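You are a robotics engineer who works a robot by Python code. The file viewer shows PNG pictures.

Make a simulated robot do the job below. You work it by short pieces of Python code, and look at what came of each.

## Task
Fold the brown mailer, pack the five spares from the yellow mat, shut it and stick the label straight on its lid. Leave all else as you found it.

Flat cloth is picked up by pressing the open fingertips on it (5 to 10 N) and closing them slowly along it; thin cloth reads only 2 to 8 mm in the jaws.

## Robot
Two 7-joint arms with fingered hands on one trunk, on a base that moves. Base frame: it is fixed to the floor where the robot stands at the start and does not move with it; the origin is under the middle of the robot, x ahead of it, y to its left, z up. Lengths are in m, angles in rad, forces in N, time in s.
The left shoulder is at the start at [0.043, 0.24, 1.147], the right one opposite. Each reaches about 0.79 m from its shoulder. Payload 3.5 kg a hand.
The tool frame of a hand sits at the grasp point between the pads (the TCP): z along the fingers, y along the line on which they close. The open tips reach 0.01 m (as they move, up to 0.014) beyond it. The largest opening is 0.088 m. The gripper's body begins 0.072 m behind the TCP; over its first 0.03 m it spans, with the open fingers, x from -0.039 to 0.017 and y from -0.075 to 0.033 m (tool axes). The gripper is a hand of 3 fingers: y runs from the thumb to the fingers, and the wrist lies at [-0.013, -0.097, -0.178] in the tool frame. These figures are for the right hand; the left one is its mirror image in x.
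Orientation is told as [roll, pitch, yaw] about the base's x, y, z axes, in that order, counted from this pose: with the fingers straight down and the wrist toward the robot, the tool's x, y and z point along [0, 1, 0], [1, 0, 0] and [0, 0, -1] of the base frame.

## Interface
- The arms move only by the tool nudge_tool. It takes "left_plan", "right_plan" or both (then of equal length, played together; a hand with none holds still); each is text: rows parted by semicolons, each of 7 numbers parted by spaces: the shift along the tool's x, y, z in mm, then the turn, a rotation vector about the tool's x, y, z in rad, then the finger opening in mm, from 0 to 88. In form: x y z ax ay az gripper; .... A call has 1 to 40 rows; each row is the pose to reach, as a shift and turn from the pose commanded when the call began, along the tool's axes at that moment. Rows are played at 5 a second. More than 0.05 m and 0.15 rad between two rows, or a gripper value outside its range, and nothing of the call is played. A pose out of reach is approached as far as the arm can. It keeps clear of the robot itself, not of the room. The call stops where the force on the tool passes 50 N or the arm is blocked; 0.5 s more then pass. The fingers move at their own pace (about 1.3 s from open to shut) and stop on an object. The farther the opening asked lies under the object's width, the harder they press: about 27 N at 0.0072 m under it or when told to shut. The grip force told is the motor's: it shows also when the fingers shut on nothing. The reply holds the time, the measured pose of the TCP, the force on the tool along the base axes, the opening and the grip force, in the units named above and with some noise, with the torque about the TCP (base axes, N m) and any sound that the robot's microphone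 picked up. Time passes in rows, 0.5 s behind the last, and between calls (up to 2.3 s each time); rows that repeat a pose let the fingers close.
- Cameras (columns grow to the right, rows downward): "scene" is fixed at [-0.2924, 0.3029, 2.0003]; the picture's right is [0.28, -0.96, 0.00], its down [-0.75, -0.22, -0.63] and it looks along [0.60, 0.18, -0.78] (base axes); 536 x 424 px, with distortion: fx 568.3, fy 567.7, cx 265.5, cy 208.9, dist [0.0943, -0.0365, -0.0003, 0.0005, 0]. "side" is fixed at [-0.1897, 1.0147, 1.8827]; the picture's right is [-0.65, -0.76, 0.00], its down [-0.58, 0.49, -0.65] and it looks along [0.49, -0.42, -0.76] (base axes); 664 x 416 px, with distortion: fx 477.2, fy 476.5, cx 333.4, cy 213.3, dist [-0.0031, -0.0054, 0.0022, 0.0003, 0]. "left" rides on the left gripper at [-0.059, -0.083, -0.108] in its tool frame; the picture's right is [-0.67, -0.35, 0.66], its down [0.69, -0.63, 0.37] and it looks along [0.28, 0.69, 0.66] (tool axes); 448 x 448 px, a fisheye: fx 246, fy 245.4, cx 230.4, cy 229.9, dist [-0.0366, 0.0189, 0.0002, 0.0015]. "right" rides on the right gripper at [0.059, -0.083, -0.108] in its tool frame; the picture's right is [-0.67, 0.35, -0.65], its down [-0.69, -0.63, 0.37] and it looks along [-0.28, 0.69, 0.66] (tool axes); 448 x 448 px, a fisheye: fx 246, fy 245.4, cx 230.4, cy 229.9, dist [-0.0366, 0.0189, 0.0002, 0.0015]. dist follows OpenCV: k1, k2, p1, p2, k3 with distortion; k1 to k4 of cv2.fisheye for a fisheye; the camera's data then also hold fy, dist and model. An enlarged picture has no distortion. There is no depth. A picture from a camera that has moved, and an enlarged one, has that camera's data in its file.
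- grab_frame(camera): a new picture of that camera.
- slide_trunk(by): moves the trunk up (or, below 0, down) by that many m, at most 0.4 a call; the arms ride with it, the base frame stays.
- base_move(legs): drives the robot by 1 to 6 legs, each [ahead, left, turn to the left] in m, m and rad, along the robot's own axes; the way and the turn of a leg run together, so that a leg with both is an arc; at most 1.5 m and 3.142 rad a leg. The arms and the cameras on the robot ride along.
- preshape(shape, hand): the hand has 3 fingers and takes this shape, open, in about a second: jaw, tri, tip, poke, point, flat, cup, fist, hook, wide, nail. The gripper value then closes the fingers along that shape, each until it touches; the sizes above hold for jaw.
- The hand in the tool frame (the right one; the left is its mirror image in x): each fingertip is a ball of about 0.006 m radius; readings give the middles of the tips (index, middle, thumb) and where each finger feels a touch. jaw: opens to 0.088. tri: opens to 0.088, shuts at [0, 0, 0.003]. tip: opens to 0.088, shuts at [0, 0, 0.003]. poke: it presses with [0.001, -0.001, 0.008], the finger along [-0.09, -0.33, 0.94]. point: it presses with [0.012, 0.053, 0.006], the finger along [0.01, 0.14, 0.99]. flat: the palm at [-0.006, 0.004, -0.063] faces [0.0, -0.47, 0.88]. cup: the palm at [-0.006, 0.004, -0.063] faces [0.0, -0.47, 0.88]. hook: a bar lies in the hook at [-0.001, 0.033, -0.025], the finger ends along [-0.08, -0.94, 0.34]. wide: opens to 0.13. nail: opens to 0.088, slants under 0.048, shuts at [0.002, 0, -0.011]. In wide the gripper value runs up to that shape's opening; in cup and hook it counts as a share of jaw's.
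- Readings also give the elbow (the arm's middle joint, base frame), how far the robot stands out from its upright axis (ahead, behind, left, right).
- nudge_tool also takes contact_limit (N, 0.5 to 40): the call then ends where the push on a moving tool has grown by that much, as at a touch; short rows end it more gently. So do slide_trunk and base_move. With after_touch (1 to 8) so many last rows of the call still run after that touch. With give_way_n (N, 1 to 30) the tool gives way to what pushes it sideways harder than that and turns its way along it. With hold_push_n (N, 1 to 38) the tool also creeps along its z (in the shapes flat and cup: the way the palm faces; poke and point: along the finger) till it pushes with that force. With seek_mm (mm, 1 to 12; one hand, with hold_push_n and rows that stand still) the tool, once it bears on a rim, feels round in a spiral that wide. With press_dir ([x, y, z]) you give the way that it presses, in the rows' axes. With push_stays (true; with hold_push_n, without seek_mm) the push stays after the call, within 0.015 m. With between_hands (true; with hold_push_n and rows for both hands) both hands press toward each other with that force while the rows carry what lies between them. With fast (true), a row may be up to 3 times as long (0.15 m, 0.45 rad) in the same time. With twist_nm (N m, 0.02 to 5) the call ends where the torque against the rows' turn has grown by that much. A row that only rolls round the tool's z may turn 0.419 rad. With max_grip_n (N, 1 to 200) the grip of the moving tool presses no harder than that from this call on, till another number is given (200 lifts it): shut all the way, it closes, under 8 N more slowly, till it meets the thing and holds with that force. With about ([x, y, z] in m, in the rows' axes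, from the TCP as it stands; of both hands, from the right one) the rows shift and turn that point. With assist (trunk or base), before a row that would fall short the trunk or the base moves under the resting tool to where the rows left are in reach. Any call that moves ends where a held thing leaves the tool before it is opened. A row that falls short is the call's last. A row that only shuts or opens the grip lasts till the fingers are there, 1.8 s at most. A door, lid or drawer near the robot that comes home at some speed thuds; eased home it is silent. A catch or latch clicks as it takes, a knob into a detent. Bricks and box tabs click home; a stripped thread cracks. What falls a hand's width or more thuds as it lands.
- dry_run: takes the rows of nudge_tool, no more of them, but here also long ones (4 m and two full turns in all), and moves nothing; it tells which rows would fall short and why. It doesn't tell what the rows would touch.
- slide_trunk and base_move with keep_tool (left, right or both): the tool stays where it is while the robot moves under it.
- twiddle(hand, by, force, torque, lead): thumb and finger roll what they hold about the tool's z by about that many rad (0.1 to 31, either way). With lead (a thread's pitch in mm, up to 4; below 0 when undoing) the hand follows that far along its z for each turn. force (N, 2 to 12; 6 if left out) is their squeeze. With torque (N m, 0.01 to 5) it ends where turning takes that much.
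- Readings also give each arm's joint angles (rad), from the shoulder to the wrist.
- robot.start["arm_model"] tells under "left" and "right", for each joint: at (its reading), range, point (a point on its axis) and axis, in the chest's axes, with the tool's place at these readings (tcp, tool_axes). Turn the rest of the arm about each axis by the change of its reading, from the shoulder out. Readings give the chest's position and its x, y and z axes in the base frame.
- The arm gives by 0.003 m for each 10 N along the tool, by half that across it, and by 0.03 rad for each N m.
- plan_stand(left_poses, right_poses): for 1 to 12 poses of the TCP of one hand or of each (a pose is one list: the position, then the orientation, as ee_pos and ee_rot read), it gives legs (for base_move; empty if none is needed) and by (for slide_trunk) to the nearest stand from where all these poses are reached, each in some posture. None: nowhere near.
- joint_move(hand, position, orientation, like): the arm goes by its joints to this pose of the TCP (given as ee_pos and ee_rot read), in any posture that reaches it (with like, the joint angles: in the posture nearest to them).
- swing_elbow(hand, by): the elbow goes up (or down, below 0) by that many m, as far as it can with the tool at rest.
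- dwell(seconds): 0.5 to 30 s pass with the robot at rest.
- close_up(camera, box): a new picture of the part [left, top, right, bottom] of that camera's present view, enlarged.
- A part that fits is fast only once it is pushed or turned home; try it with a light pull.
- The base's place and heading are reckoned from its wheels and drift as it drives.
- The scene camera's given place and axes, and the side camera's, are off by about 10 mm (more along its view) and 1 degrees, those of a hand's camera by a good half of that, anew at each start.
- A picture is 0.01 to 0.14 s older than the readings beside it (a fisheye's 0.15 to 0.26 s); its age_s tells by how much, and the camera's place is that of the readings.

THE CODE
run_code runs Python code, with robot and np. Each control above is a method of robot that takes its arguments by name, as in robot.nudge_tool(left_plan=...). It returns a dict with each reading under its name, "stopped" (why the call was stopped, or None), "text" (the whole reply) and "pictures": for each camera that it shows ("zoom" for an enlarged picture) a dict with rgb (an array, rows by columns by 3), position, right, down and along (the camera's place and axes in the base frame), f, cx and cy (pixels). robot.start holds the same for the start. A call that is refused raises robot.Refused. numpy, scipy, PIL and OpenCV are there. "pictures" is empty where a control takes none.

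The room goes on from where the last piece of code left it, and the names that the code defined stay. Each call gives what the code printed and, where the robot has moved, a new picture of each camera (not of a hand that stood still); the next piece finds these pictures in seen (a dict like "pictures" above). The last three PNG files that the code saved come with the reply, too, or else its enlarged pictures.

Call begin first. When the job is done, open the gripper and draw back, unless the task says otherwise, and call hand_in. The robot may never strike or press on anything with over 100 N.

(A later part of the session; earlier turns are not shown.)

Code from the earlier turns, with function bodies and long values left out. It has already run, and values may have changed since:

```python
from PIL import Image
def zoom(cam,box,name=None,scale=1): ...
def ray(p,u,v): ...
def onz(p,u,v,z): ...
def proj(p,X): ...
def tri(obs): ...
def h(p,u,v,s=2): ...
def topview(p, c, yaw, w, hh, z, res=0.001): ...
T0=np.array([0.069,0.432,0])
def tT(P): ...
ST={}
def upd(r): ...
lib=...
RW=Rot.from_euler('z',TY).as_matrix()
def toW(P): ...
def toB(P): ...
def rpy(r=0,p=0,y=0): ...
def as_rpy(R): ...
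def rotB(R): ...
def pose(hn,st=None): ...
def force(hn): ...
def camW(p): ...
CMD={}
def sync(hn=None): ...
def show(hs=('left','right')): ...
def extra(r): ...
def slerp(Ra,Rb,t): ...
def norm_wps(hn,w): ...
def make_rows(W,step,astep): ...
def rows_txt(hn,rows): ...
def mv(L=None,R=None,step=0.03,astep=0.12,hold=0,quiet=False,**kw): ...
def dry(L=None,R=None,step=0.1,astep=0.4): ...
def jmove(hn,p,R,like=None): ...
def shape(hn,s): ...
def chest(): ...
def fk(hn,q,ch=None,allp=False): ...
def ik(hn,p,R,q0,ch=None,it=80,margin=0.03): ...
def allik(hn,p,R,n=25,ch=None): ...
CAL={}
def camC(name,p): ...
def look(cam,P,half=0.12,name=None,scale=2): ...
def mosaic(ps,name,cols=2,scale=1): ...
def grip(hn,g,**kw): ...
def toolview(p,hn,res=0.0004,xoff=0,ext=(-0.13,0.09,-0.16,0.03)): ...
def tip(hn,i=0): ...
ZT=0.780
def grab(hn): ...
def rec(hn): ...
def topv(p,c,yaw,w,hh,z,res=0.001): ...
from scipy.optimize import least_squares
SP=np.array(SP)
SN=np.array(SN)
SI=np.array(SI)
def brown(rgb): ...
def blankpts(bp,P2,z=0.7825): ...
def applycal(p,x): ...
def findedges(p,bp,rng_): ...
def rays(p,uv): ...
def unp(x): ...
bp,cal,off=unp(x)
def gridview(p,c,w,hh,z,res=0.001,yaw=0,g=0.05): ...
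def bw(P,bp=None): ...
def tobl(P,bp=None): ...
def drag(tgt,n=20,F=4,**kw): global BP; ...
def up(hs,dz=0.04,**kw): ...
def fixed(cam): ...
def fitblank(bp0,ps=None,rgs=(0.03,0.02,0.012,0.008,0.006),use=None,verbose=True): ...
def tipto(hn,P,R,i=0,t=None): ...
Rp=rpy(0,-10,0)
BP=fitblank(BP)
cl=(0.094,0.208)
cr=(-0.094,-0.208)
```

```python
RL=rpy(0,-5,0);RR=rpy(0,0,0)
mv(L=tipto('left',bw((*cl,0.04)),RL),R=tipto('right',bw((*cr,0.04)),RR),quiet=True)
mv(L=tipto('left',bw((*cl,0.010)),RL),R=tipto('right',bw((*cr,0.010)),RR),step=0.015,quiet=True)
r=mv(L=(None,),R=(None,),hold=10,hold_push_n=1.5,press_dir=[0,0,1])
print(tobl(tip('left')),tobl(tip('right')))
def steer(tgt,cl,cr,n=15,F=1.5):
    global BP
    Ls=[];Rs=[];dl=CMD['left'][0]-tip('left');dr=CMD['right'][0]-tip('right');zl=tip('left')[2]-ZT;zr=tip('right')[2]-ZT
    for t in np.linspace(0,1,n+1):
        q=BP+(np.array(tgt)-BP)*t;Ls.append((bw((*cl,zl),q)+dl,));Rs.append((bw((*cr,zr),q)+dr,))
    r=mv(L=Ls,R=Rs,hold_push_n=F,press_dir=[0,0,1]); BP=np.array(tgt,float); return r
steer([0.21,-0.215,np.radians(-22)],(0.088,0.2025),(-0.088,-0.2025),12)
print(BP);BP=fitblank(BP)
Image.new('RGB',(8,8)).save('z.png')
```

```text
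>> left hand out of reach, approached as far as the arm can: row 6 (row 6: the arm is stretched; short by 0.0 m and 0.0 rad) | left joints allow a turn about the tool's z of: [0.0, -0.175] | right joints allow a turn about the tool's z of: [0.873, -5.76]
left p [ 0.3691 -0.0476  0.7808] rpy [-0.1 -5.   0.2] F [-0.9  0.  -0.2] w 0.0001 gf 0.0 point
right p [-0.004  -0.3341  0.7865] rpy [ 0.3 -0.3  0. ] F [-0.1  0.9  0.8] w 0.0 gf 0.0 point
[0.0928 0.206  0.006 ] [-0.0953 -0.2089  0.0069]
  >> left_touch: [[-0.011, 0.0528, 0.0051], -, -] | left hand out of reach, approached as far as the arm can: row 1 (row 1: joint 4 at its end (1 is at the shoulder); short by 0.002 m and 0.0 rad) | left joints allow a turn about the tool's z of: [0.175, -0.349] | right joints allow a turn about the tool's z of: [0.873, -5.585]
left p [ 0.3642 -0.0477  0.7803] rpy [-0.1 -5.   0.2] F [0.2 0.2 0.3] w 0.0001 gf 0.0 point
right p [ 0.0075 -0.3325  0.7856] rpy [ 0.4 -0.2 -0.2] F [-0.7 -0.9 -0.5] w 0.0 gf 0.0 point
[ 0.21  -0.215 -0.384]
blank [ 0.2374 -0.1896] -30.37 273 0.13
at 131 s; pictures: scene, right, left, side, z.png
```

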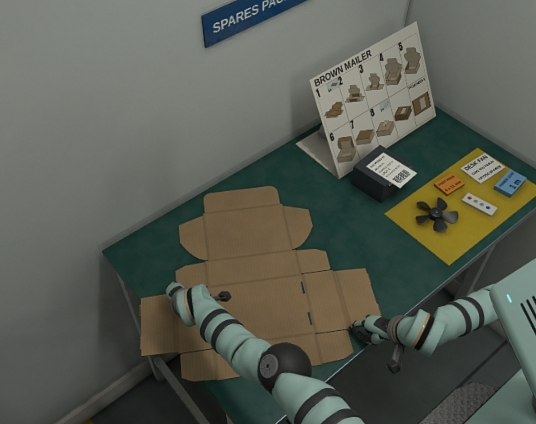

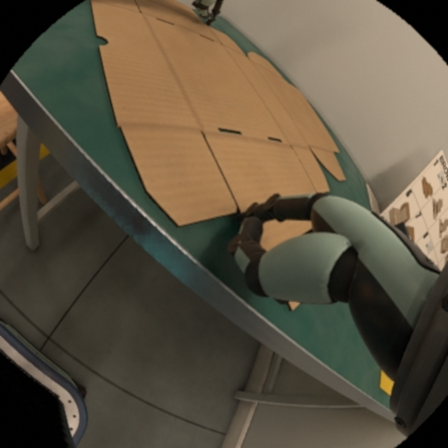

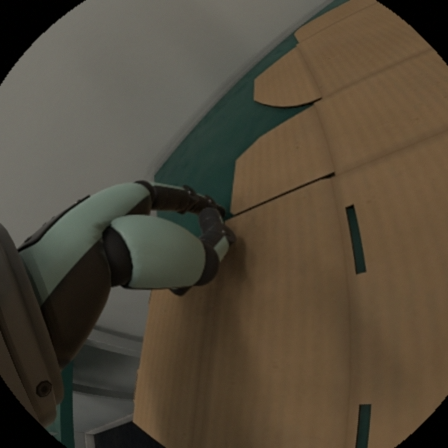

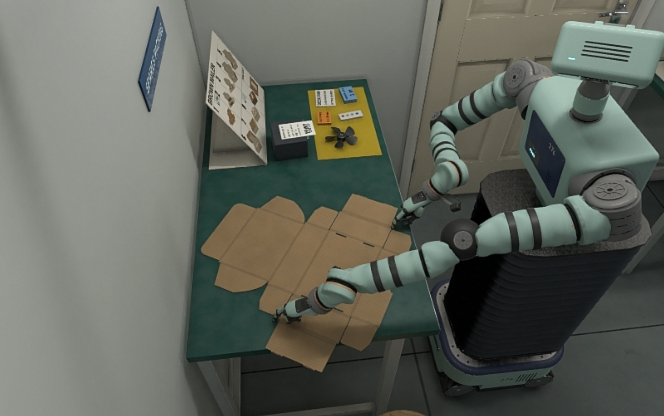

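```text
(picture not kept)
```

```python
RL=rpy(0,-18,0)
mv(L=[tipto('left',bw((*cl,0.012)),rpy(0,-8,0)),tipto('left',bw((*cl,0.012)),RL),tipto('left',bw((*cl,0.007)),RL)],quiet=True)
r=mv(L=(None,),R=(None,),hold=10,hold_push_n=1.5,press_dir=[0,0,1])
print(tobl(tip('left')),tobl(tip('right')))
steer([0.21,-0.215,np.radians(-22)],(0.088,0.2025),(-0.088,-0.2025),12)
print(BP);BP=fitblank(BP)
Image.new('RGB',(8,8)).save('z.png')
```

```text
>> left hand out of reach, approached as far as the arm can: row 1 (row 1: joint 4 at its end (1 is at the shoulder); short by 0.006 m and 0.07 rad) | left joints allow a turn about the tool's z of: [0.175, 0.0] | right joints allow a turn about the tool's z of: [0.873, -5.585]
left p [ 0.3744 -0.0459  0.7821] rpy [-0.2 -8.4  0.2] F [-0.8  0.2  0.6] w 0.0805 gf 0.1 point
right p [ 0.0055 -0.3312  0.7853] rpy [ 0.4 -0.2 -0.2] F [0.7 0.6 0.1] w 0.0 gf 0.0 point
[0.0964 0.2108 0.0103] [-0.0885 -0.2016  0.0057]
  >> left hand out of reach, approached as far as the arm can: row 1 (row 1: joint 4 at its end (1 is at the shoulder); short by 0.011 m and 0.0 rad) | right_touch: [[0.0123, 0.0556, 0.0038], -, -] | left joints allow a turn about the tool's z of: [0.175, 0.0] | right joints allow a turn about the tool's z of: [0.873, -5.585]
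left p [ 0.3743 -0.0457  0.7821] rpy [-0.2 -8.4  0.2] F [ 0.1 -0.5  0.7] w 0.0805 gf 0.0 point
right p [ 0.0072 -0.3325  0.7854] rpy [ 0.5 -0.3  0. ] F [-1.1  1.1  0.4] w 0.0 gf 0.1 point
[ 0.21  -0.215 -0.384]
blank [ 0.2374 -0.1896] -30.37 270 0.12
at 133 s; pictures: scene, left, side, z.png
```

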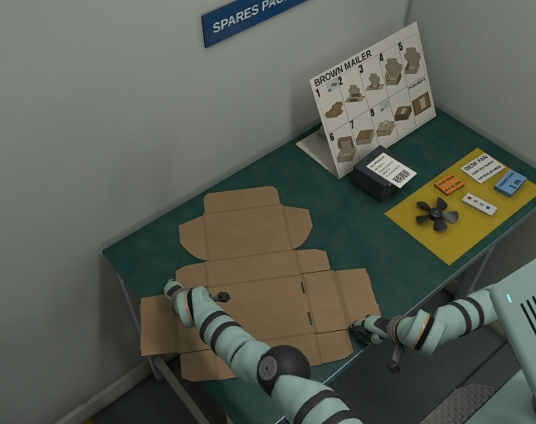

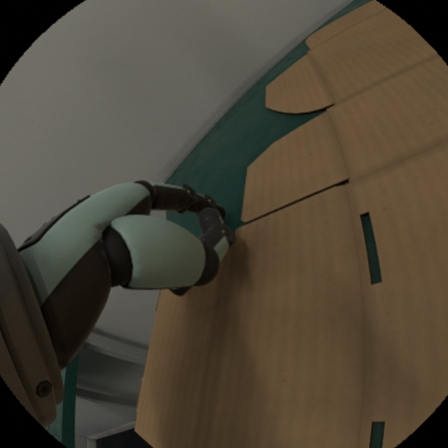

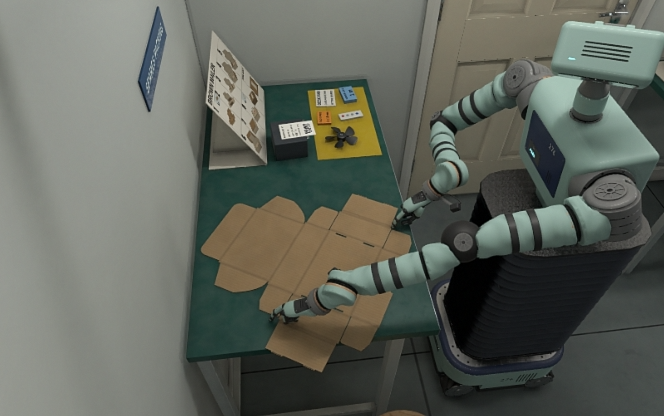

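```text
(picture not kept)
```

```python
sync()
T0c=T0.copy();RWc=RW.copy()
def camC(name,p):
    q=dict(p)
    t0,rw=(T0c,RWc) if name in('scene','side') else (T0,RW)
    q['position']=rw.T@(np.array(p['position'])-t0)
    for k in('right','down','along'): q[k]=rw.T@np.array(p[k])
    dR,dt=CAL[name]
    if name in('left','right'):
        _,Rt=pose(name); dR=Rt@dR@Rt.T; dt=Rt@dt
    q['position']=q['position']+dt
    for k in('right','down','along'): q[k]=dR@q[k]
    q['name']=name
    return q
src=lib[lib.index('def mv('):lib.index('def dry(')]
src=src.replace("r=upd(robot.nudge_tool(**args,**kw))","r=upd(robot.nudge_tool(**args,**kw)); short='out of reach' in r['text']; r['short']=short")
src=src.replace("if r['stopped'] or 'hold_push_n'","if short or r['stopped'] or 'hold_push_n'").replace("if not quiet or r['stopped']: extra(r)","if not quiet or r['stopped'] or short or 'sound' in r['text'] or 'heard' in r['text']: extra(r)").replace("if r['stopped']: break","if short and STRICT: show(); raise RuntimeError('short')\n        if r['stopped']: break")
src=src.replace("    W={k:norm_wps(k,w) for k,w in(('left',L),('right',R)) if w is not None}\n    for k in W:   # resync","    for k in [k for k,w in(('left',L),('right',R)) if w is not None]:   # resync").replace("    rows=make_rows(W,step,astep)","    W={k:norm_wps(k,w) for k,w in(('left',L),('right',R)) if w is not None}\n    rows=make_rows(W,step,astep)")
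exec(src);STRICT=False
def extra(r):
    known=('time_s','left_','right_','trunk travel','robot x','stands out','chest ','left joints allow','right joints allow')
    o=[l for l in r['text'].split('\n') if not l.startswith(known) or '_touch' in l]
    if o: print('  >>',' | '.join(o))
mv(L=(pose('left')[0]+[-0.03,0,0.05],),R=(pose('right')[0]+[0,0,0.05],))
mv(L=([0.05,-0.03,0.92],rpy(0,10,0)),R=([0.02,-0.42,0.92],rpy(0,10,0)))
STRICT=True
r=upd(robot.base_move(legs=[[0.07,0,0]]));extra(r);sync();show();print(ST['robot x, y, heading'],ST['stands out'])
def handpic(hn): return camC(hn,grab(hn))
b1=fitblank(BP,[handpic('left'),handpic('right')],rgs=(0.015,0.01,0.008));b0=fitblank(BP)
Image.new('RGB',(8,8)).save('z.png')
```

```text
>> left hand out of reach, approached as far as the arm can: row 1 (row 1: joint 4 at its end (1 is at the shoulder); short by 0.028 m and 0.0 rad)
left p [ 0.3744 -0.0457  0.7819] rpy [-0.1 -8.5  0.4] F [-0.4 -0.  -0.4] w 0.0805 gf 0.0 point
right p [ 0.0074 -0.3359  0.8091] rpy [ 0.5 -0.2  0. ] F [-0.1 -0.6  0. ] w 0.0 gf 0.1 point
  >> left hand out of reach, approached as far as the arm can: row 1 (row 1: joint 4 at its end (1 is at the shoulder); short by 0.03 m and 0.017 rad)
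left p [ 0.3743 -0.0457  0.782 ] rpy [-0.1 -8.5  0.4] F [ 0.7  0.5 -0.1] w 0.0805 gf 0.1 point
right p [ 0.0083 -0.3402  0.8192] rpy [0.5 0.5 0.1] F [ 0.  -0.2 -0.5] w 0.0 gf 0.0 point
left p [ 0.4453 -0.0465  0.7828] rpy [-0.2 -8.1  0.2] F [-0.9  1.1 -0.4] w 0.0805 gf 0.1 point
right p [ 0.0799 -0.3429  0.8185] rpy [ 0.4  0.5 -0.1] F [-0.2 -0.6 -0.7] w 0.0 gf 0.0 point
[0.1179, 0.0282, 0.973] [0.811, 0.249, 0.302, 0.427]
blank [ 0.236  -0.1902] -30.4 67 0.84
blank [ 0.2374 -0.1896] -30.38 240 0.12
at 137 s; pictures: scene, right, left, side, z.png
```

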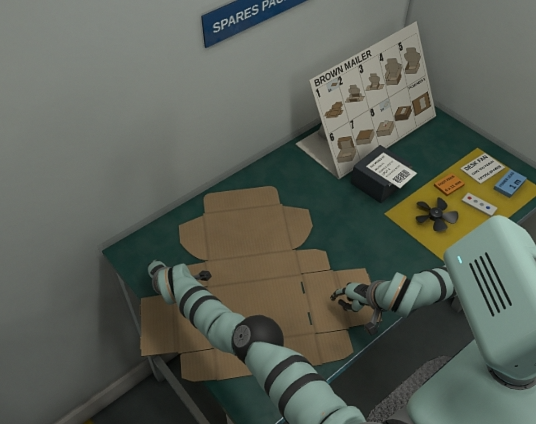

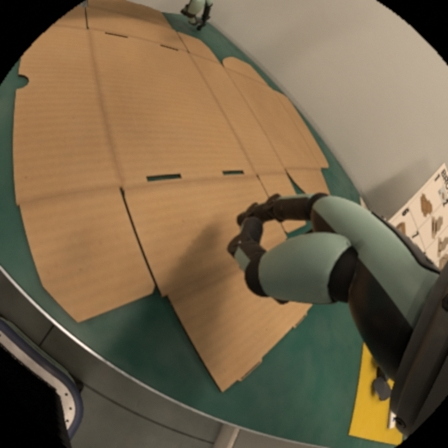

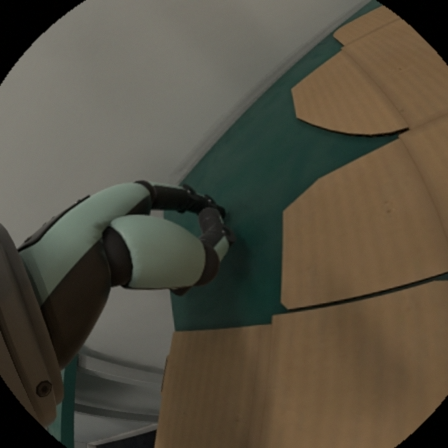

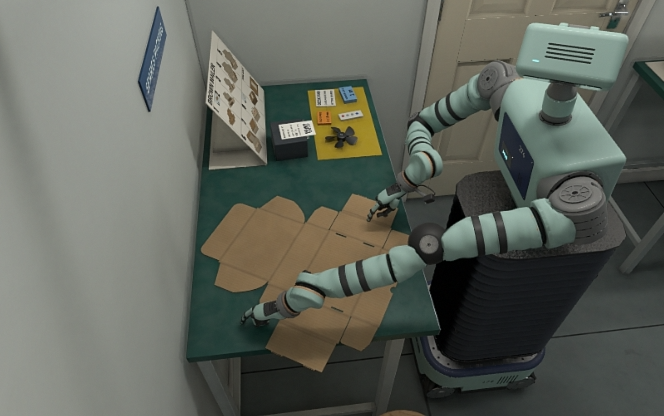

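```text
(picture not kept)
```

```python
print(ST['left_joint angles'],ST['right_joint angles'])
r=upd(robot.slide_trunk(by=0.08));extra(r);sync();show()
qn=np.array([0.5,1.0,-0.5,1.9,1.0,-1.3,1.3])
q,e=ik('left',np.array([0.25,-0.05,0.92]),rpy(0,0,0),qn);print(q,e)
if pose('left')[0][2]>0.84:
    jmove('left',np.array([0.25,-0.05,0.92]),rpy(0,0,0),like=q)
```

```text
[1.368, 0.239, -0.627, 0.014, 1.009, -0.499, 0.176] [0.635, 0.555, -0.935, 2.264, 0.922, -2.217, 2.0]
left p [ 0.4439 -0.0459  0.9185] rpy [  0.  -12.4   0.2] F [-0.6 -0.3 -0.1] w 0.0805 gf 0.0 point
right p [ 0.0794 -0.3412  0.8987] rpy [0.3 0.9 0. ] F [-0.2  0.3  0.2] w 0.0 gf 0.1 point
[ 0.7522  0.784  -0.694   1.681   0.9988 -1.4854  1.2654] 1.7421457382752828e-05
left p [ 0.2489 -0.0508  0.92  ] rpy [ 0.  -0.1  0. ] F [0.2 0.5 0.4] w 0.0805 gf 0.1 point
[0.749, 0.778, -0.688, 1.688, 0.998, -1.496, 1.267]
at 141 s; pictures: scene, right, left, side
```

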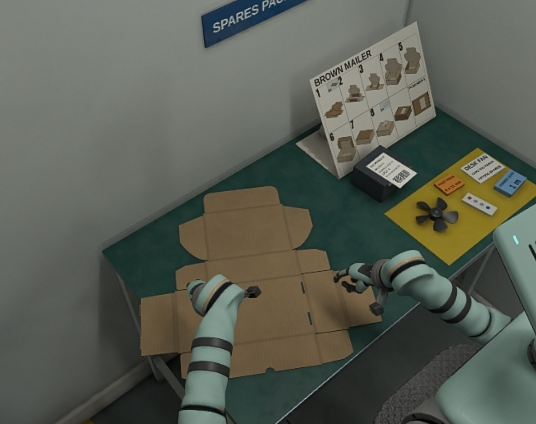

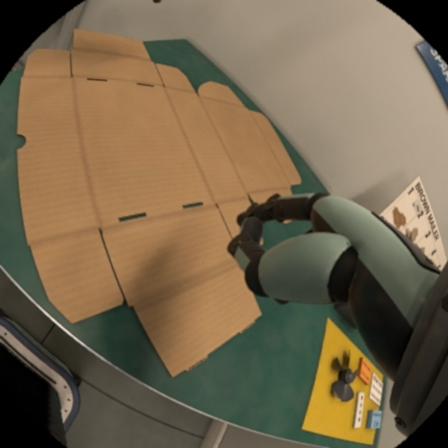

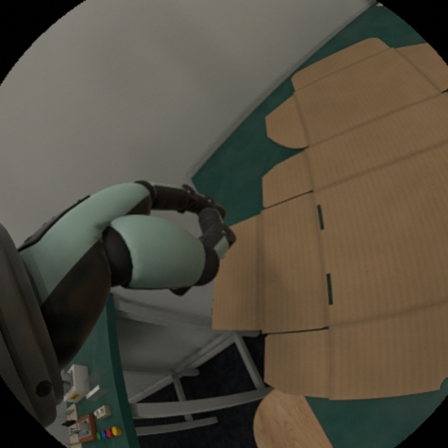

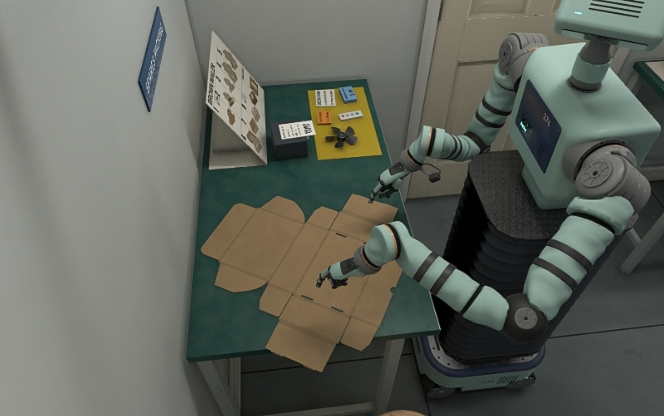

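```python
def stretch(hn,p,R):
    s=1 if hn=='left' else -1; cp,cR=chest()
    return np.linalg.norm(p+R@[0.013*s,-0.097,-0.178]-(cp+cR@[0.045,0.235*s,0.015]))
src=src.replace("    n=len(next(iter(rows.values())))","    for k in rows:\n        m=max(stretch(k,p,R) for p,R,g in rows[k])\n        if m>0.56 and m>stretch(k,*CMD[k])+1e-3: raise RuntimeError('stretch %s %.3f'%(k,m))\n    n=len(next(iter(rows.values())))")
exec(src)
r=upd(robot.slide_trunk(by=-0.07));extra(r);sync();show();print(chest()[0])
b1=fitblank(BP,[handpic('left'),handpic('right')],rgs=(0.015,0.01,0.008))
RL=rpy(0,-12,0)
print(stretch('left',*tipto('left',bw((*cl,0.006)),RL)))
mv(L=tipto('left',bw((*cl,0.04)),RL),R=tipto('right',bw((*cr,0.04)),RR),quiet=True)
mv(L=tipto('left',bw((*cl,0.008)),RL),R=tipto('right',bw((*cr,0.008)),RR),step=0.015,quiet=True)
r=mv(L=(None,),R=(None,),hold=10,hold_push_n=1.5,press_dir=[0,0,1])
print(tobl(tip('left')),tobl(tip('right')))
steer([0.21,-0.215,np.radians(-22)],(0.088,0.2025),(-0.088,-0.2025),12)
print(BP);BP=fitblank(BP)
Image.new('RGB',(8,8)).save('z.png')
```

```text
left p [ 0.2502 -0.0496  0.8505] rpy [-0.3  0.1 -0.2] F [0.4 0.4 0.3] w 0.0805 gf 0.1 point
right p [ 0.0786 -0.342   0.8294] rpy [0.3 0.8 0. ] F [-0.5  1.   0.8] w 0.0 gf 0.0 point
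[-0.2941 -0.262   1.1548]
blank [ 0.2385 -0.188 ] -30.66 88 1.02
0.5391504742920993
  >> left_touch: [[-0.0125, 0.052, 0.0051], -, -] | right_touch: [[0.0105, 0.0527, 0.0047], -, -]
left p [ 0.3714 -0.0474  0.7734] rpy [  0.1 -12.3  -0.1] F [-0.9  1.1  1.7] w 0.0002 gf 0.1 point
right p [-0.0016 -0.3341  0.7852] rpy [ 0.1 -0.7  0. ] F [0.4 1.4 1.9] w 0.0 gf 0.1 point
[0.0949 0.2062 0.005 ] [-0.0931 -0.2089  0.0058]
  >> left_touch: [[-0.0115, 0.0528, 0.0027], -, -] | right_touch: [[0.0112, 0.053, 0.0038], -, -]
left p [ 0.3165 -0.0483  0.7721] rpy [  0.2 -12.5   0.1] F [2.9 0.2 4.9] w 0.0002 gf 0.0 point
right p [ 0.0009 -0.3805  0.7841] rpy [ 0.1 -0.7  0.1] F [-0.5  1.2  1.5] w 0.0809 gf 0.0 point
[ 0.21  -0.215 -0.384]
blank [ 0.2136 -0.2132] -23.25 296 0.14
at 151 s; pictures: scene, right, left, side, z.png
```

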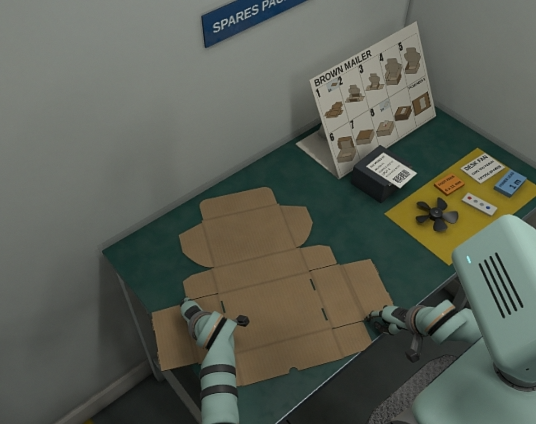

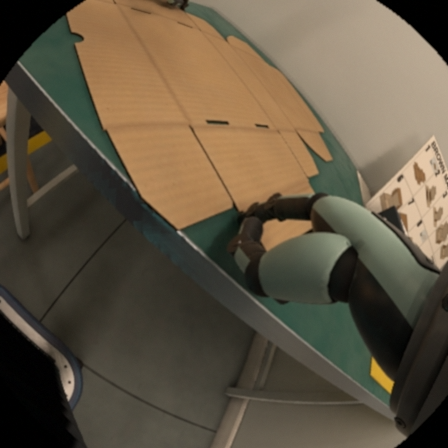

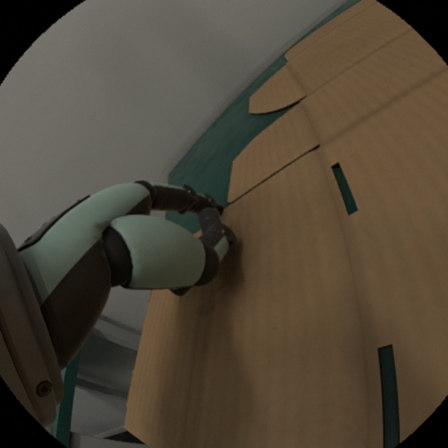

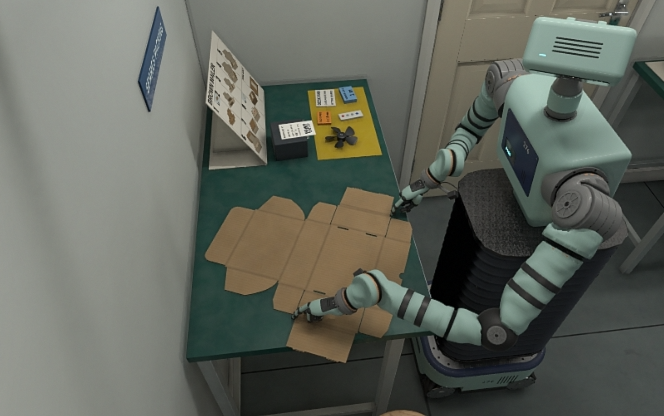

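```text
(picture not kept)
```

```python
steer([0.195,-0.28,np.radians(1.0)],(0.088,0.2025),(-0.088,-0.2025),28)
up(['left','right'],0.05)
print(BP);BP=fitblank(BP)
shape('right','nail');grip('right',44);grip('right',44);print(ST['right_fingertips'])
a=zoom('right',[150,200,330,380]);
mosaic([a],'a.png',1,2)
```

```text
>> left_touch: [[-0.012, 0.0509, 0.0029], -, -] | right_touch: [[0.0106, 0.0528, 0.0042], -, -]
left p [ 0.2272 -0.0649  0.7721] rpy [  0.5 -12.3   0.4] F [2.9 0.9 3.6] w 0.0002 gf 0.1 point
right p [ 0.0548 -0.4969  0.7831] rpy [ 0.1 -0.6  0. ] F [-0.2  0.7  1.4] w 0.0003 gf 0.1 point
[ 0.195  -0.28    0.0175]
blank [ 0.1938 -0.2804] 0.25 350 0.25
[[0.0002, 0.0278, -0.0108], [-0.0079, -0.0021, -0.0389], [-0.0002, -0.0282, -0.0106]]
at 162 s; pictures: scene, right, left, side, a.png
```

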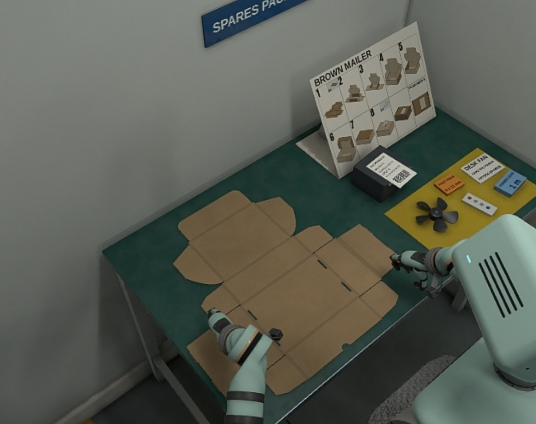

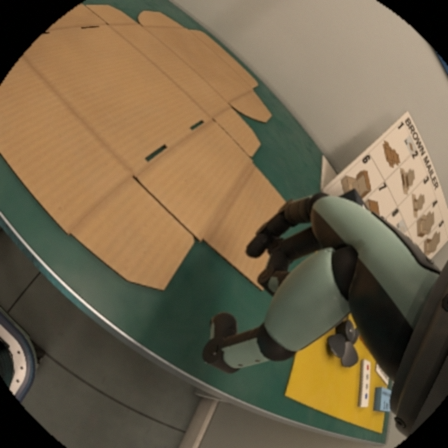

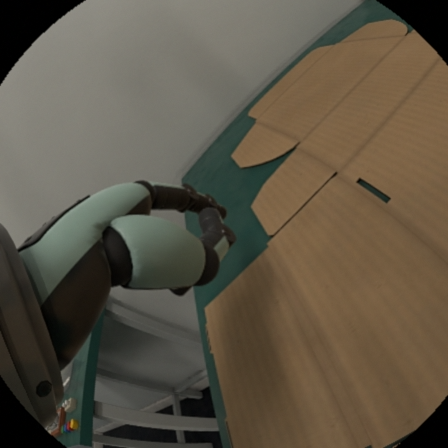

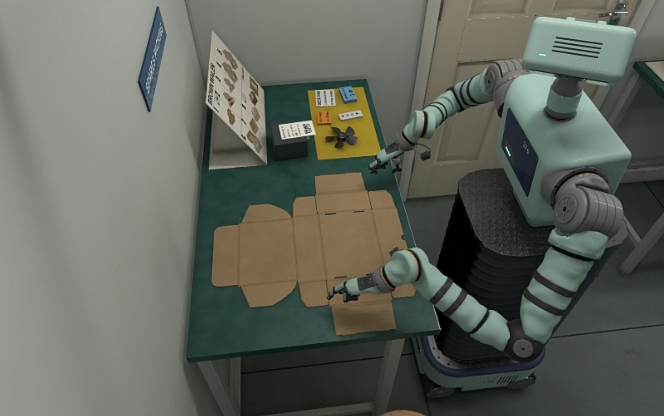

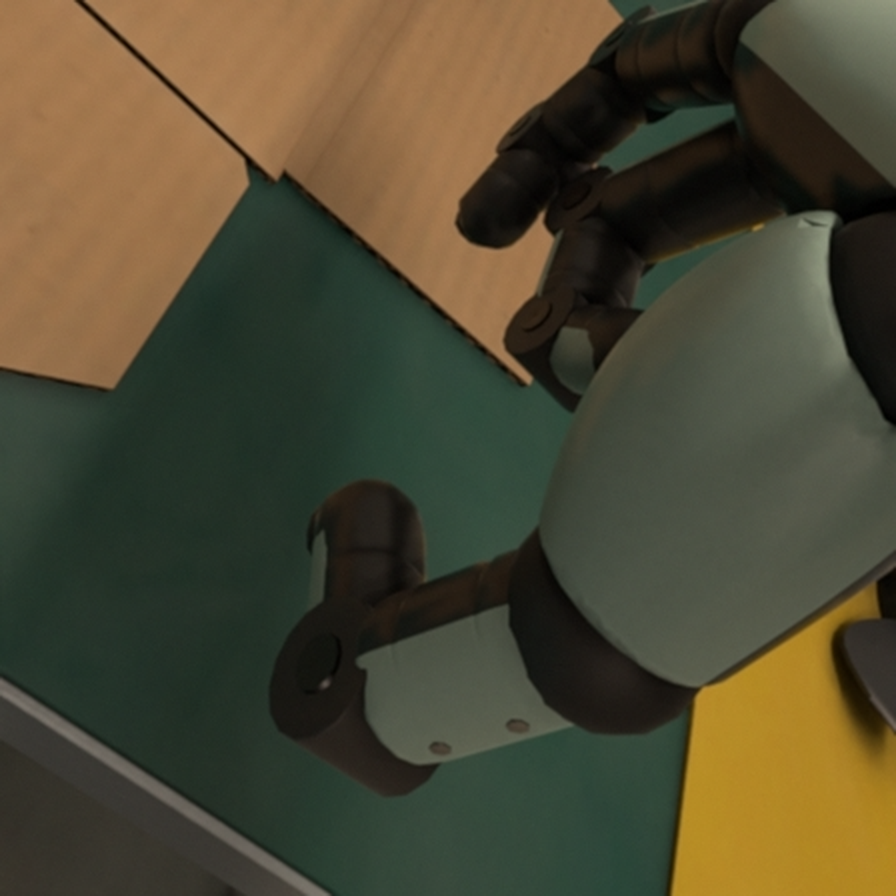

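```python
def holddown(hn,Pb,R,F=7,above=0.05,via=True):
    if ST[hn+'_shape']!='poke': shape(hn,'poke')
    k='L' if hn=='left' else 'R'; t=(0,0.003,0.0035)
    if via: mv(**{k:tipto(hn,bw((Pb[0],Pb[1],above)),R,t=t)},quiet=True)
    mv(**{k:tipto(hn,bw((Pb[0],Pb[1],0.012)),R,t=t)},step=0.02,quiet=True)
    d=R.T@np.array([0,0,-1.])
    return mv(**{k:(None,)},hold=8,hold_push_n=F,push_stays=True,press_dir=[float(x) for x in d])
holddown('left',(0.02,0.06),rpy(0,0,-70),7,0.06)
RN=rpy(0,-10,0);TH=(0,-0.028,-0.011)
mv(R=tipto('right',bw((-0.173,-0.06,0.05)),RN,t=TH),quiet=True)
mv(R=tipto('right',bw((-0.173,-0.06,0.012)),RN,t=TH),step=0.015,quiet=True)
def down(hn): return [float(x) for x in CMD[hn][1].T@np.array([0,0,-1.])]
r=mv(R=(None,),hold=10,hold_push_n=2,press_dir=down('right'))
print(tobl(tip('right',2)),tobl(tip('right',0)),ST['right_fingertips'],ST['right_joint angles'])
a=zoom('right',[130,200,330,400]);b=look('side',tip('right',2),0.06)
mosaic([a,b],'a.png',2,1.5)
```

```text
>> left_touch: [[-0.003, 0.0023, 0.0093], -, -]
left p [ 0.2135 -0.2179  0.7914] rpy [ -0.3   0.  -69.7] F [-1.   0.9  7.5] w 0.0002 gf 0.1 poke
  >> left_touch: [[-0.0039, -0.0058, 0.0064], -, -] | right_touch: [-, -, [-0.0013, -0.0308, -0.0057]]
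right p [ 0.0494 -0.3419  0.78  ] rpy [-0.1 -9.9  0.1] F [-0.5  0.2  0.8] w 0.0433 gf 0.1 nail
[-0.1743 -0.061   0.0056] [-0.1191 -0.0607  0.0154] [[0.0002, 0.0278, -0.0108], [-0.0079, -0.0021, -0.0389], [-0.0002, -0.0282, -0.0106]] [0.279, 0.456, -0.955, 2.227, 0.236, -1.859, 1.662]
at 175 s; pictures: scene, right, left, side, a.png
```

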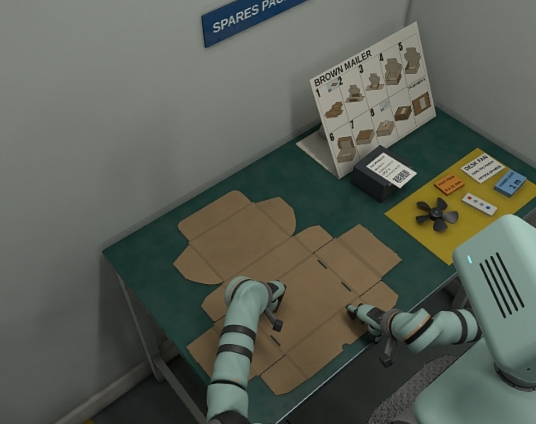

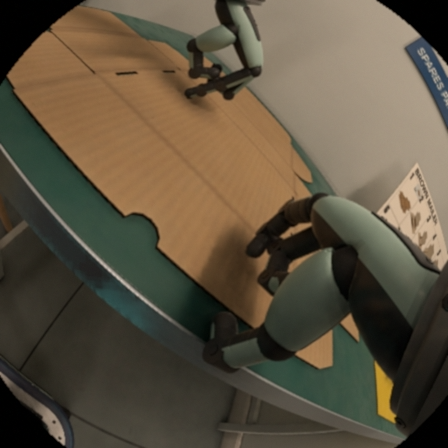

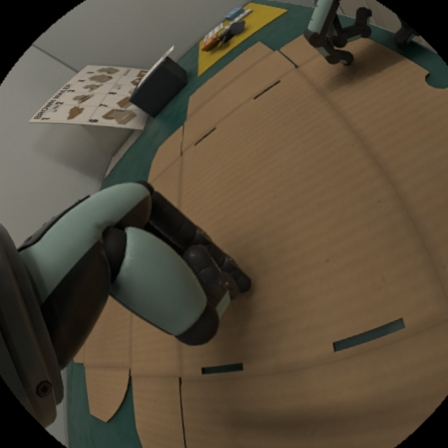

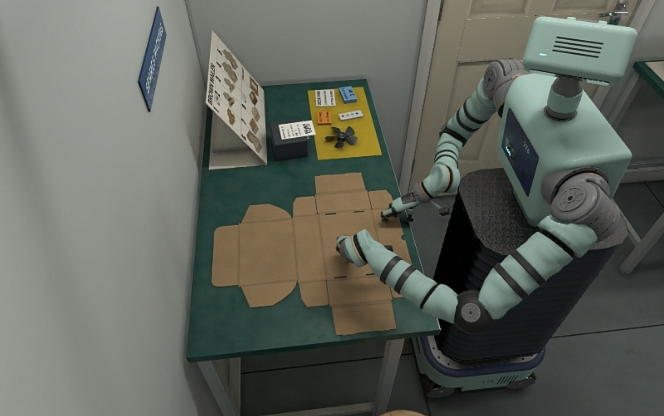

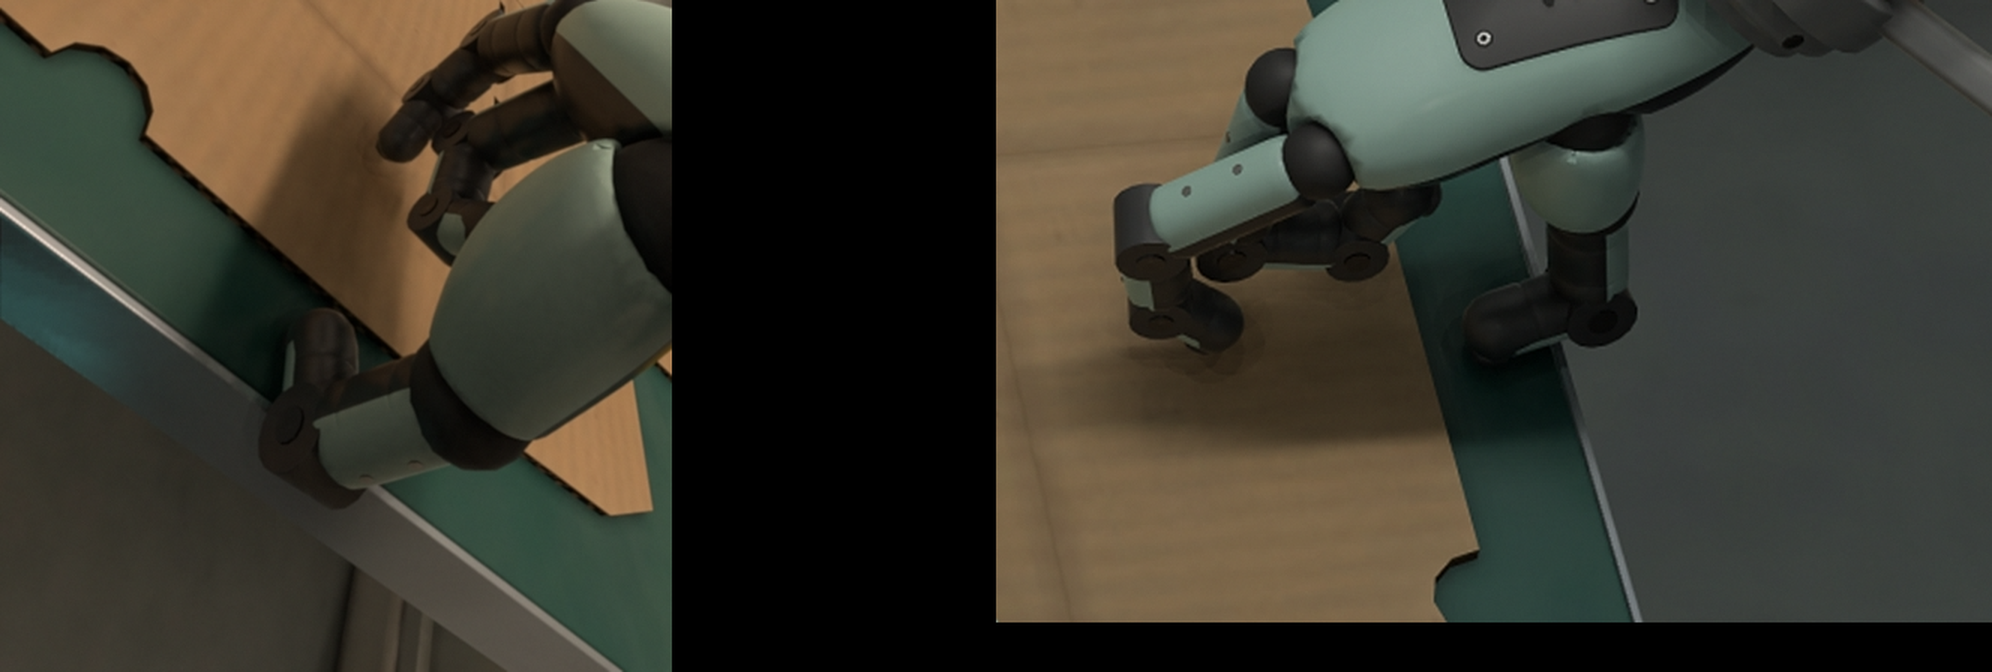

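```python
for i in range(5):
    r=mv(R=(CMD['right'][0]+[0.003 if i else 0.005,0,0],),hold=3,hold_push_n=2,press_dir=down('right'),quiet=True)
    print(tobl(tip('right',2)),force('right').round(1),force('left').round(1),ST.get('right_touch'),ST['right_fingertips'][2])
a=zoom('right',[130,200,330,400]);b=look('side',tip('right',2),0.06)
mosaic([a,b],'a.png',2,1.5)
```

```text
[-0.1697 -0.0597  0.0063] [-0.6  0.1  1.8] [-0.4 -1.7  5.8] [None, None, [-0.0015, -0.0282, -0.0042]] [0.0014, -0.0286, -0.0106]
[-0.1659 -0.0616  0.0066] [ 0.4 -0.7  0.8] [ 0.3 -1.4  7.7] [None, None, [-0.0024, -0.0311, -0.0049]] [0.0003, -0.0273, -0.0109]
[-0.1643 -0.0604  0.0068] [-3.7  0.   3.1] [ 1.2 -0.7  7.8] [None, None, [-0.0011, -0.0256, -0.0071]] [-0.0003, -0.0292, -0.011]
[-0.1631 -0.0611  0.0065] [-6.5 -0.7  1.8] [1.6 0.3 6.7] [None, None, [-0.0011, -0.0253, -0.0059]] [-0.0003, -0.0292, -0.011]
[-0.1602 -0.0614  0.0075] [-5.9 -1.1  3.6] [1.7 0.4 6.7] [None, None, [-0.0026, -0.0251, -0.0054]] [-0.0003, -0.0292, -0.011]
at 181 s; pictures: scene, right, side, a.png
```

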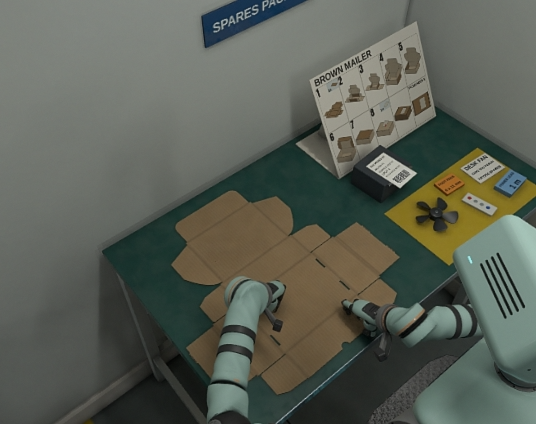

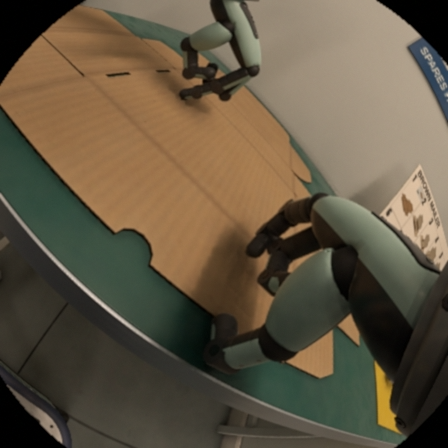

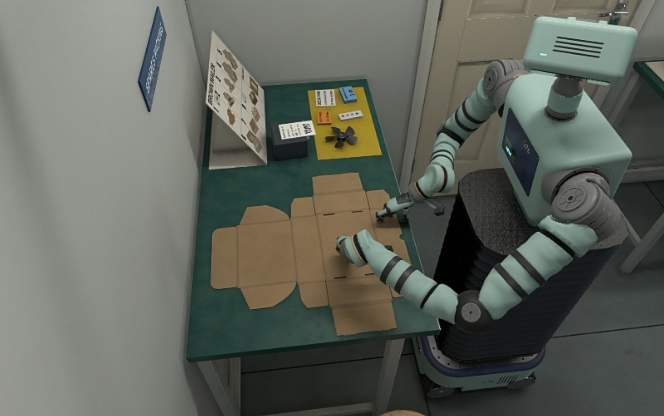

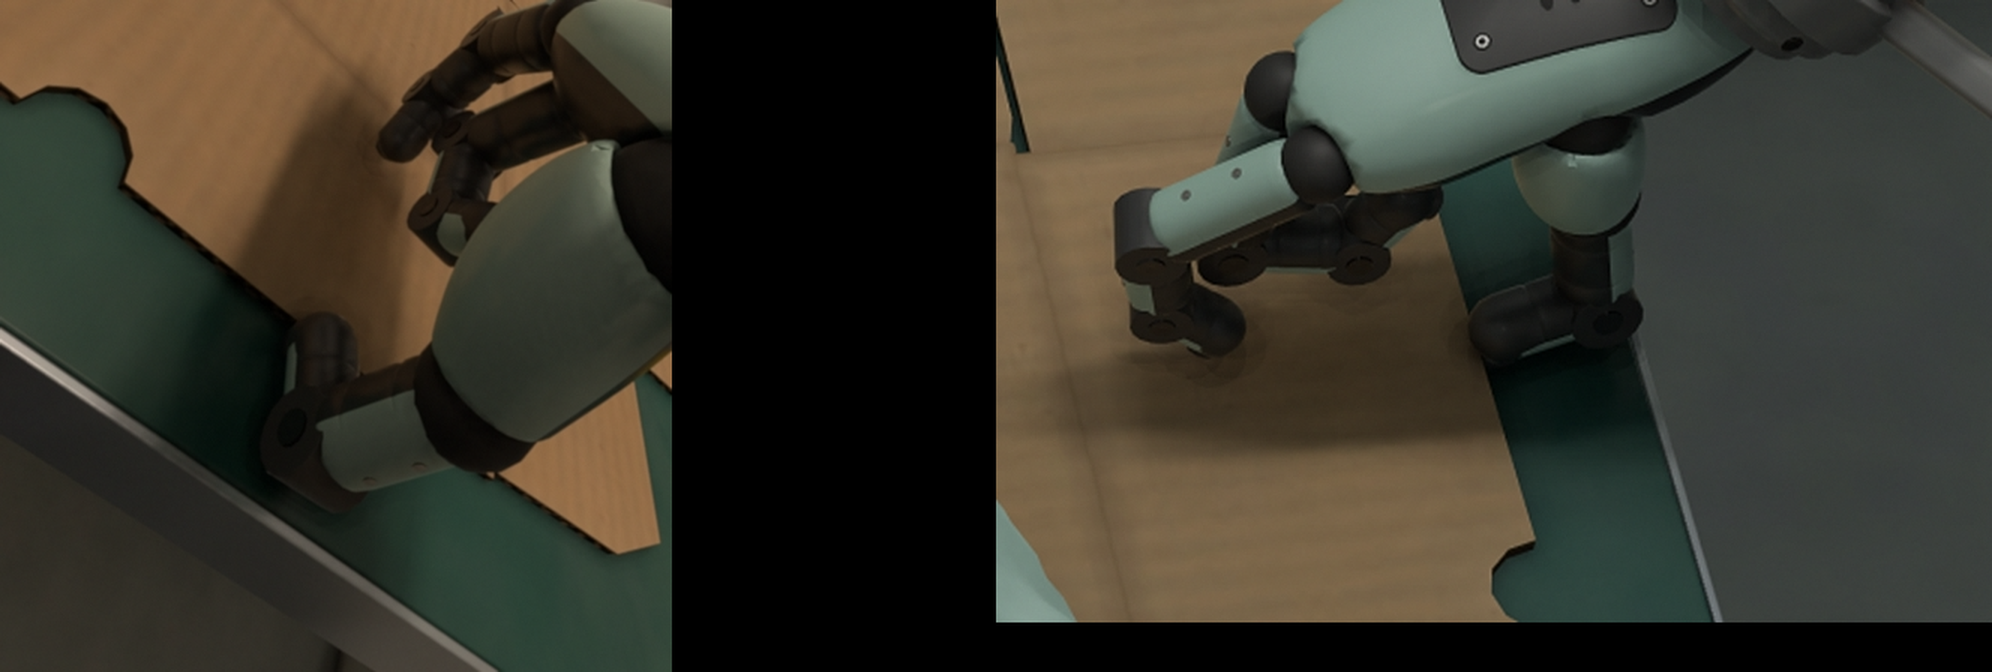

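```python
for i in range(4):
    r=mv(R=(CMD['right'][0]+[0.0007,0,0.004],),hold=2,quiet=True)
    print(tobl(tip('right',2)),force('right').round(1),force('left').round(1),ST.get('right_touch') if 'right_touch' in r else None,ST['right_fingertips'][2])
a=zoom('right',[100,170,330,400]);b=look('side',tip('right',2),0.1)
mosaic([a,b],'a.png',2,1.5)
```

```text
[-0.1555 -0.0616  0.009 ] [-3.4 -0.3 -0.3] [ 0.4 -2.   3.8] [None, None, [-0.0021, -0.0245, -0.0032]] [0.001, -0.0273, -0.0106]
[-0.1558 -0.0602  0.0147] [ 0.6  0.3 -0.1] [-0.2 -0.   6.8] None [0.0004, -0.028, -0.0118]
[-0.1565 -0.0608  0.0185] [ 0.4  0.9 -0.3] [-0.  -0.9  6.4] None [0.0004, -0.028, -0.0118]
[-0.1546 -0.0618  0.0221] [-1.3 -0.3 -0.4] [ 0.5 -1.3  7.3] None [0.0004, -0.028, -0.0118]
at 185 s; pictures: scene, right, side, a.png
```

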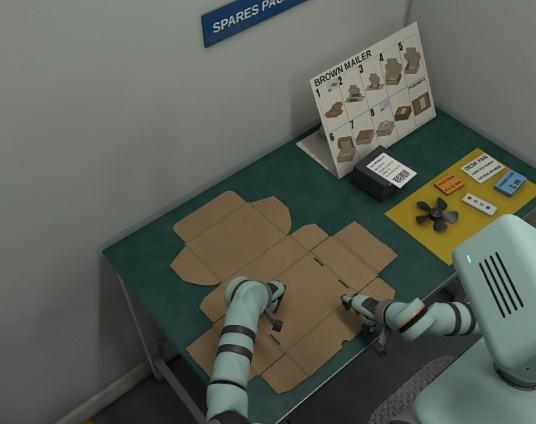

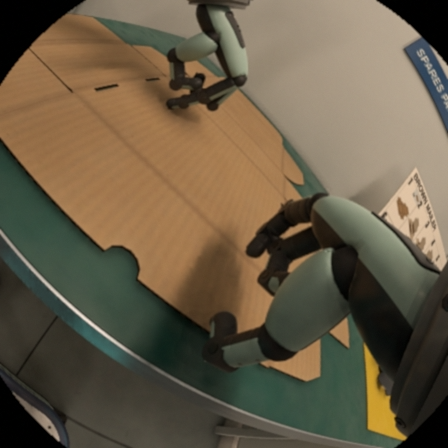

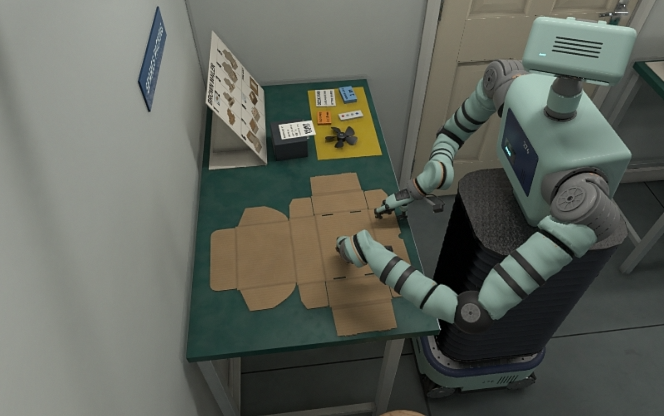

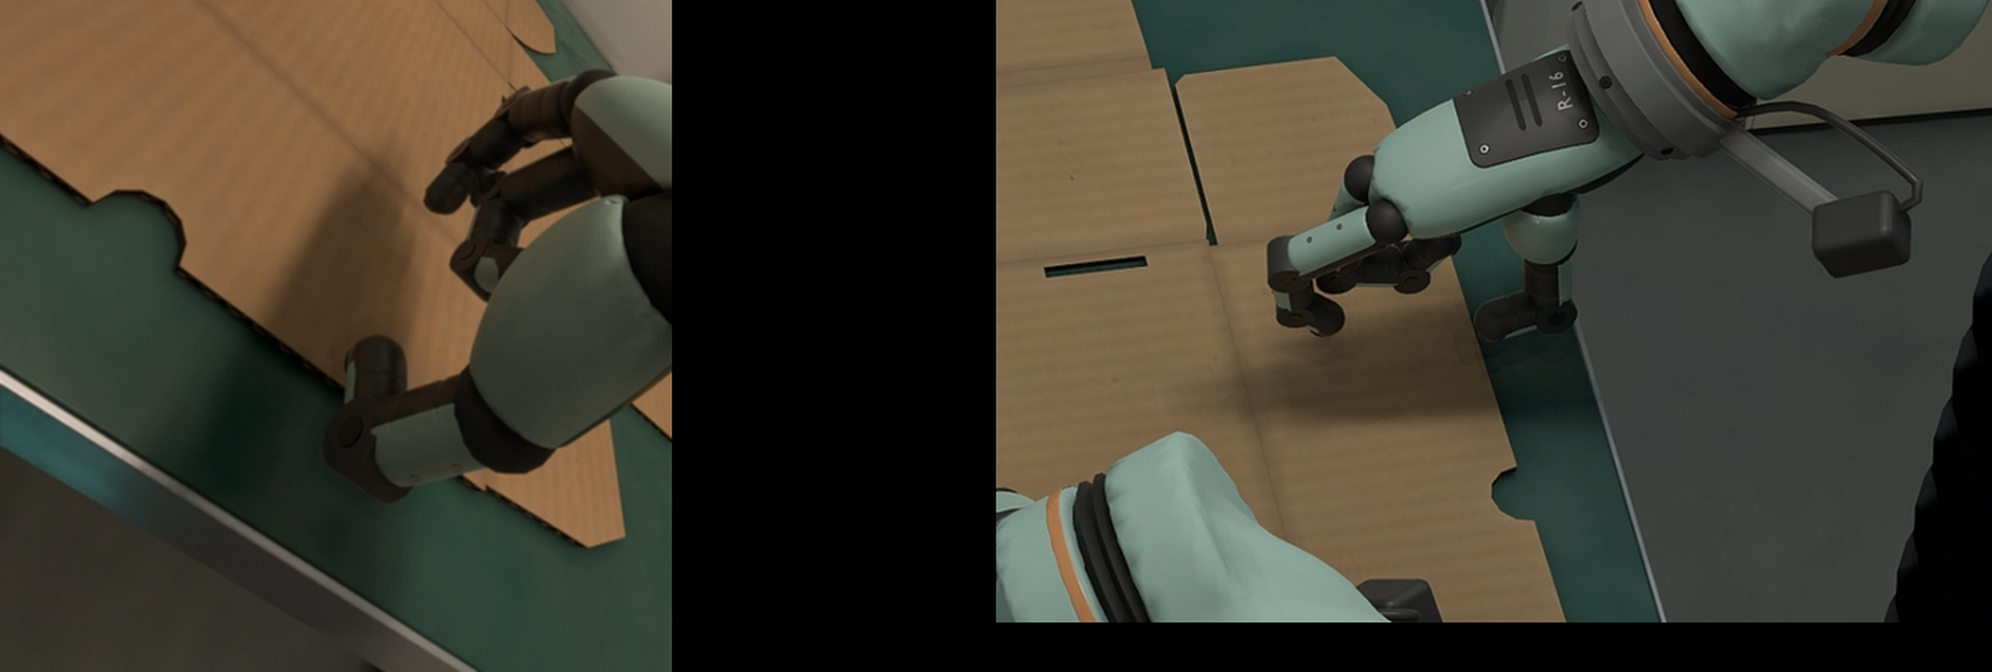

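```python
up(['left','right'],0.06)
BP=fitblank(BP)
shape('left','nail');grip('left',44);grip('left',44)
mv(L=([0.2,-0.25,0.88],rpy(0,0,-70)),R=([0.07,-0.36,0.82],rpy(0,-25,0)),quiet=True)
print(ST['left_fingertips'])
pr=handpic('right');P,Rt=pose('left');print(Rt.T@(pr['position']-P))
ims=[]
for i in(0,2):
    p=look('right',tip('left',i),0.025)
    t=ST['left_fingertips'][i]
    ims.append(toolview(p,'left',0.00007,t[0],(t[1]-0.025,t[1]+0.025,-0.04,0.006)))
mosaic(ims,'a.png',2)
```

```text
blank [ 0.2003 -0.2797] 2.13 327 0.26
[[-0.0002, 0.0275, -0.0103], [0.0083, -0.003, -0.0388], [-0.0007, -0.0282, -0.0118]]
[-0.2452 -0.0438 -0.008 ]
at 191 s; pictures: scene, right, left, side, a.png
```

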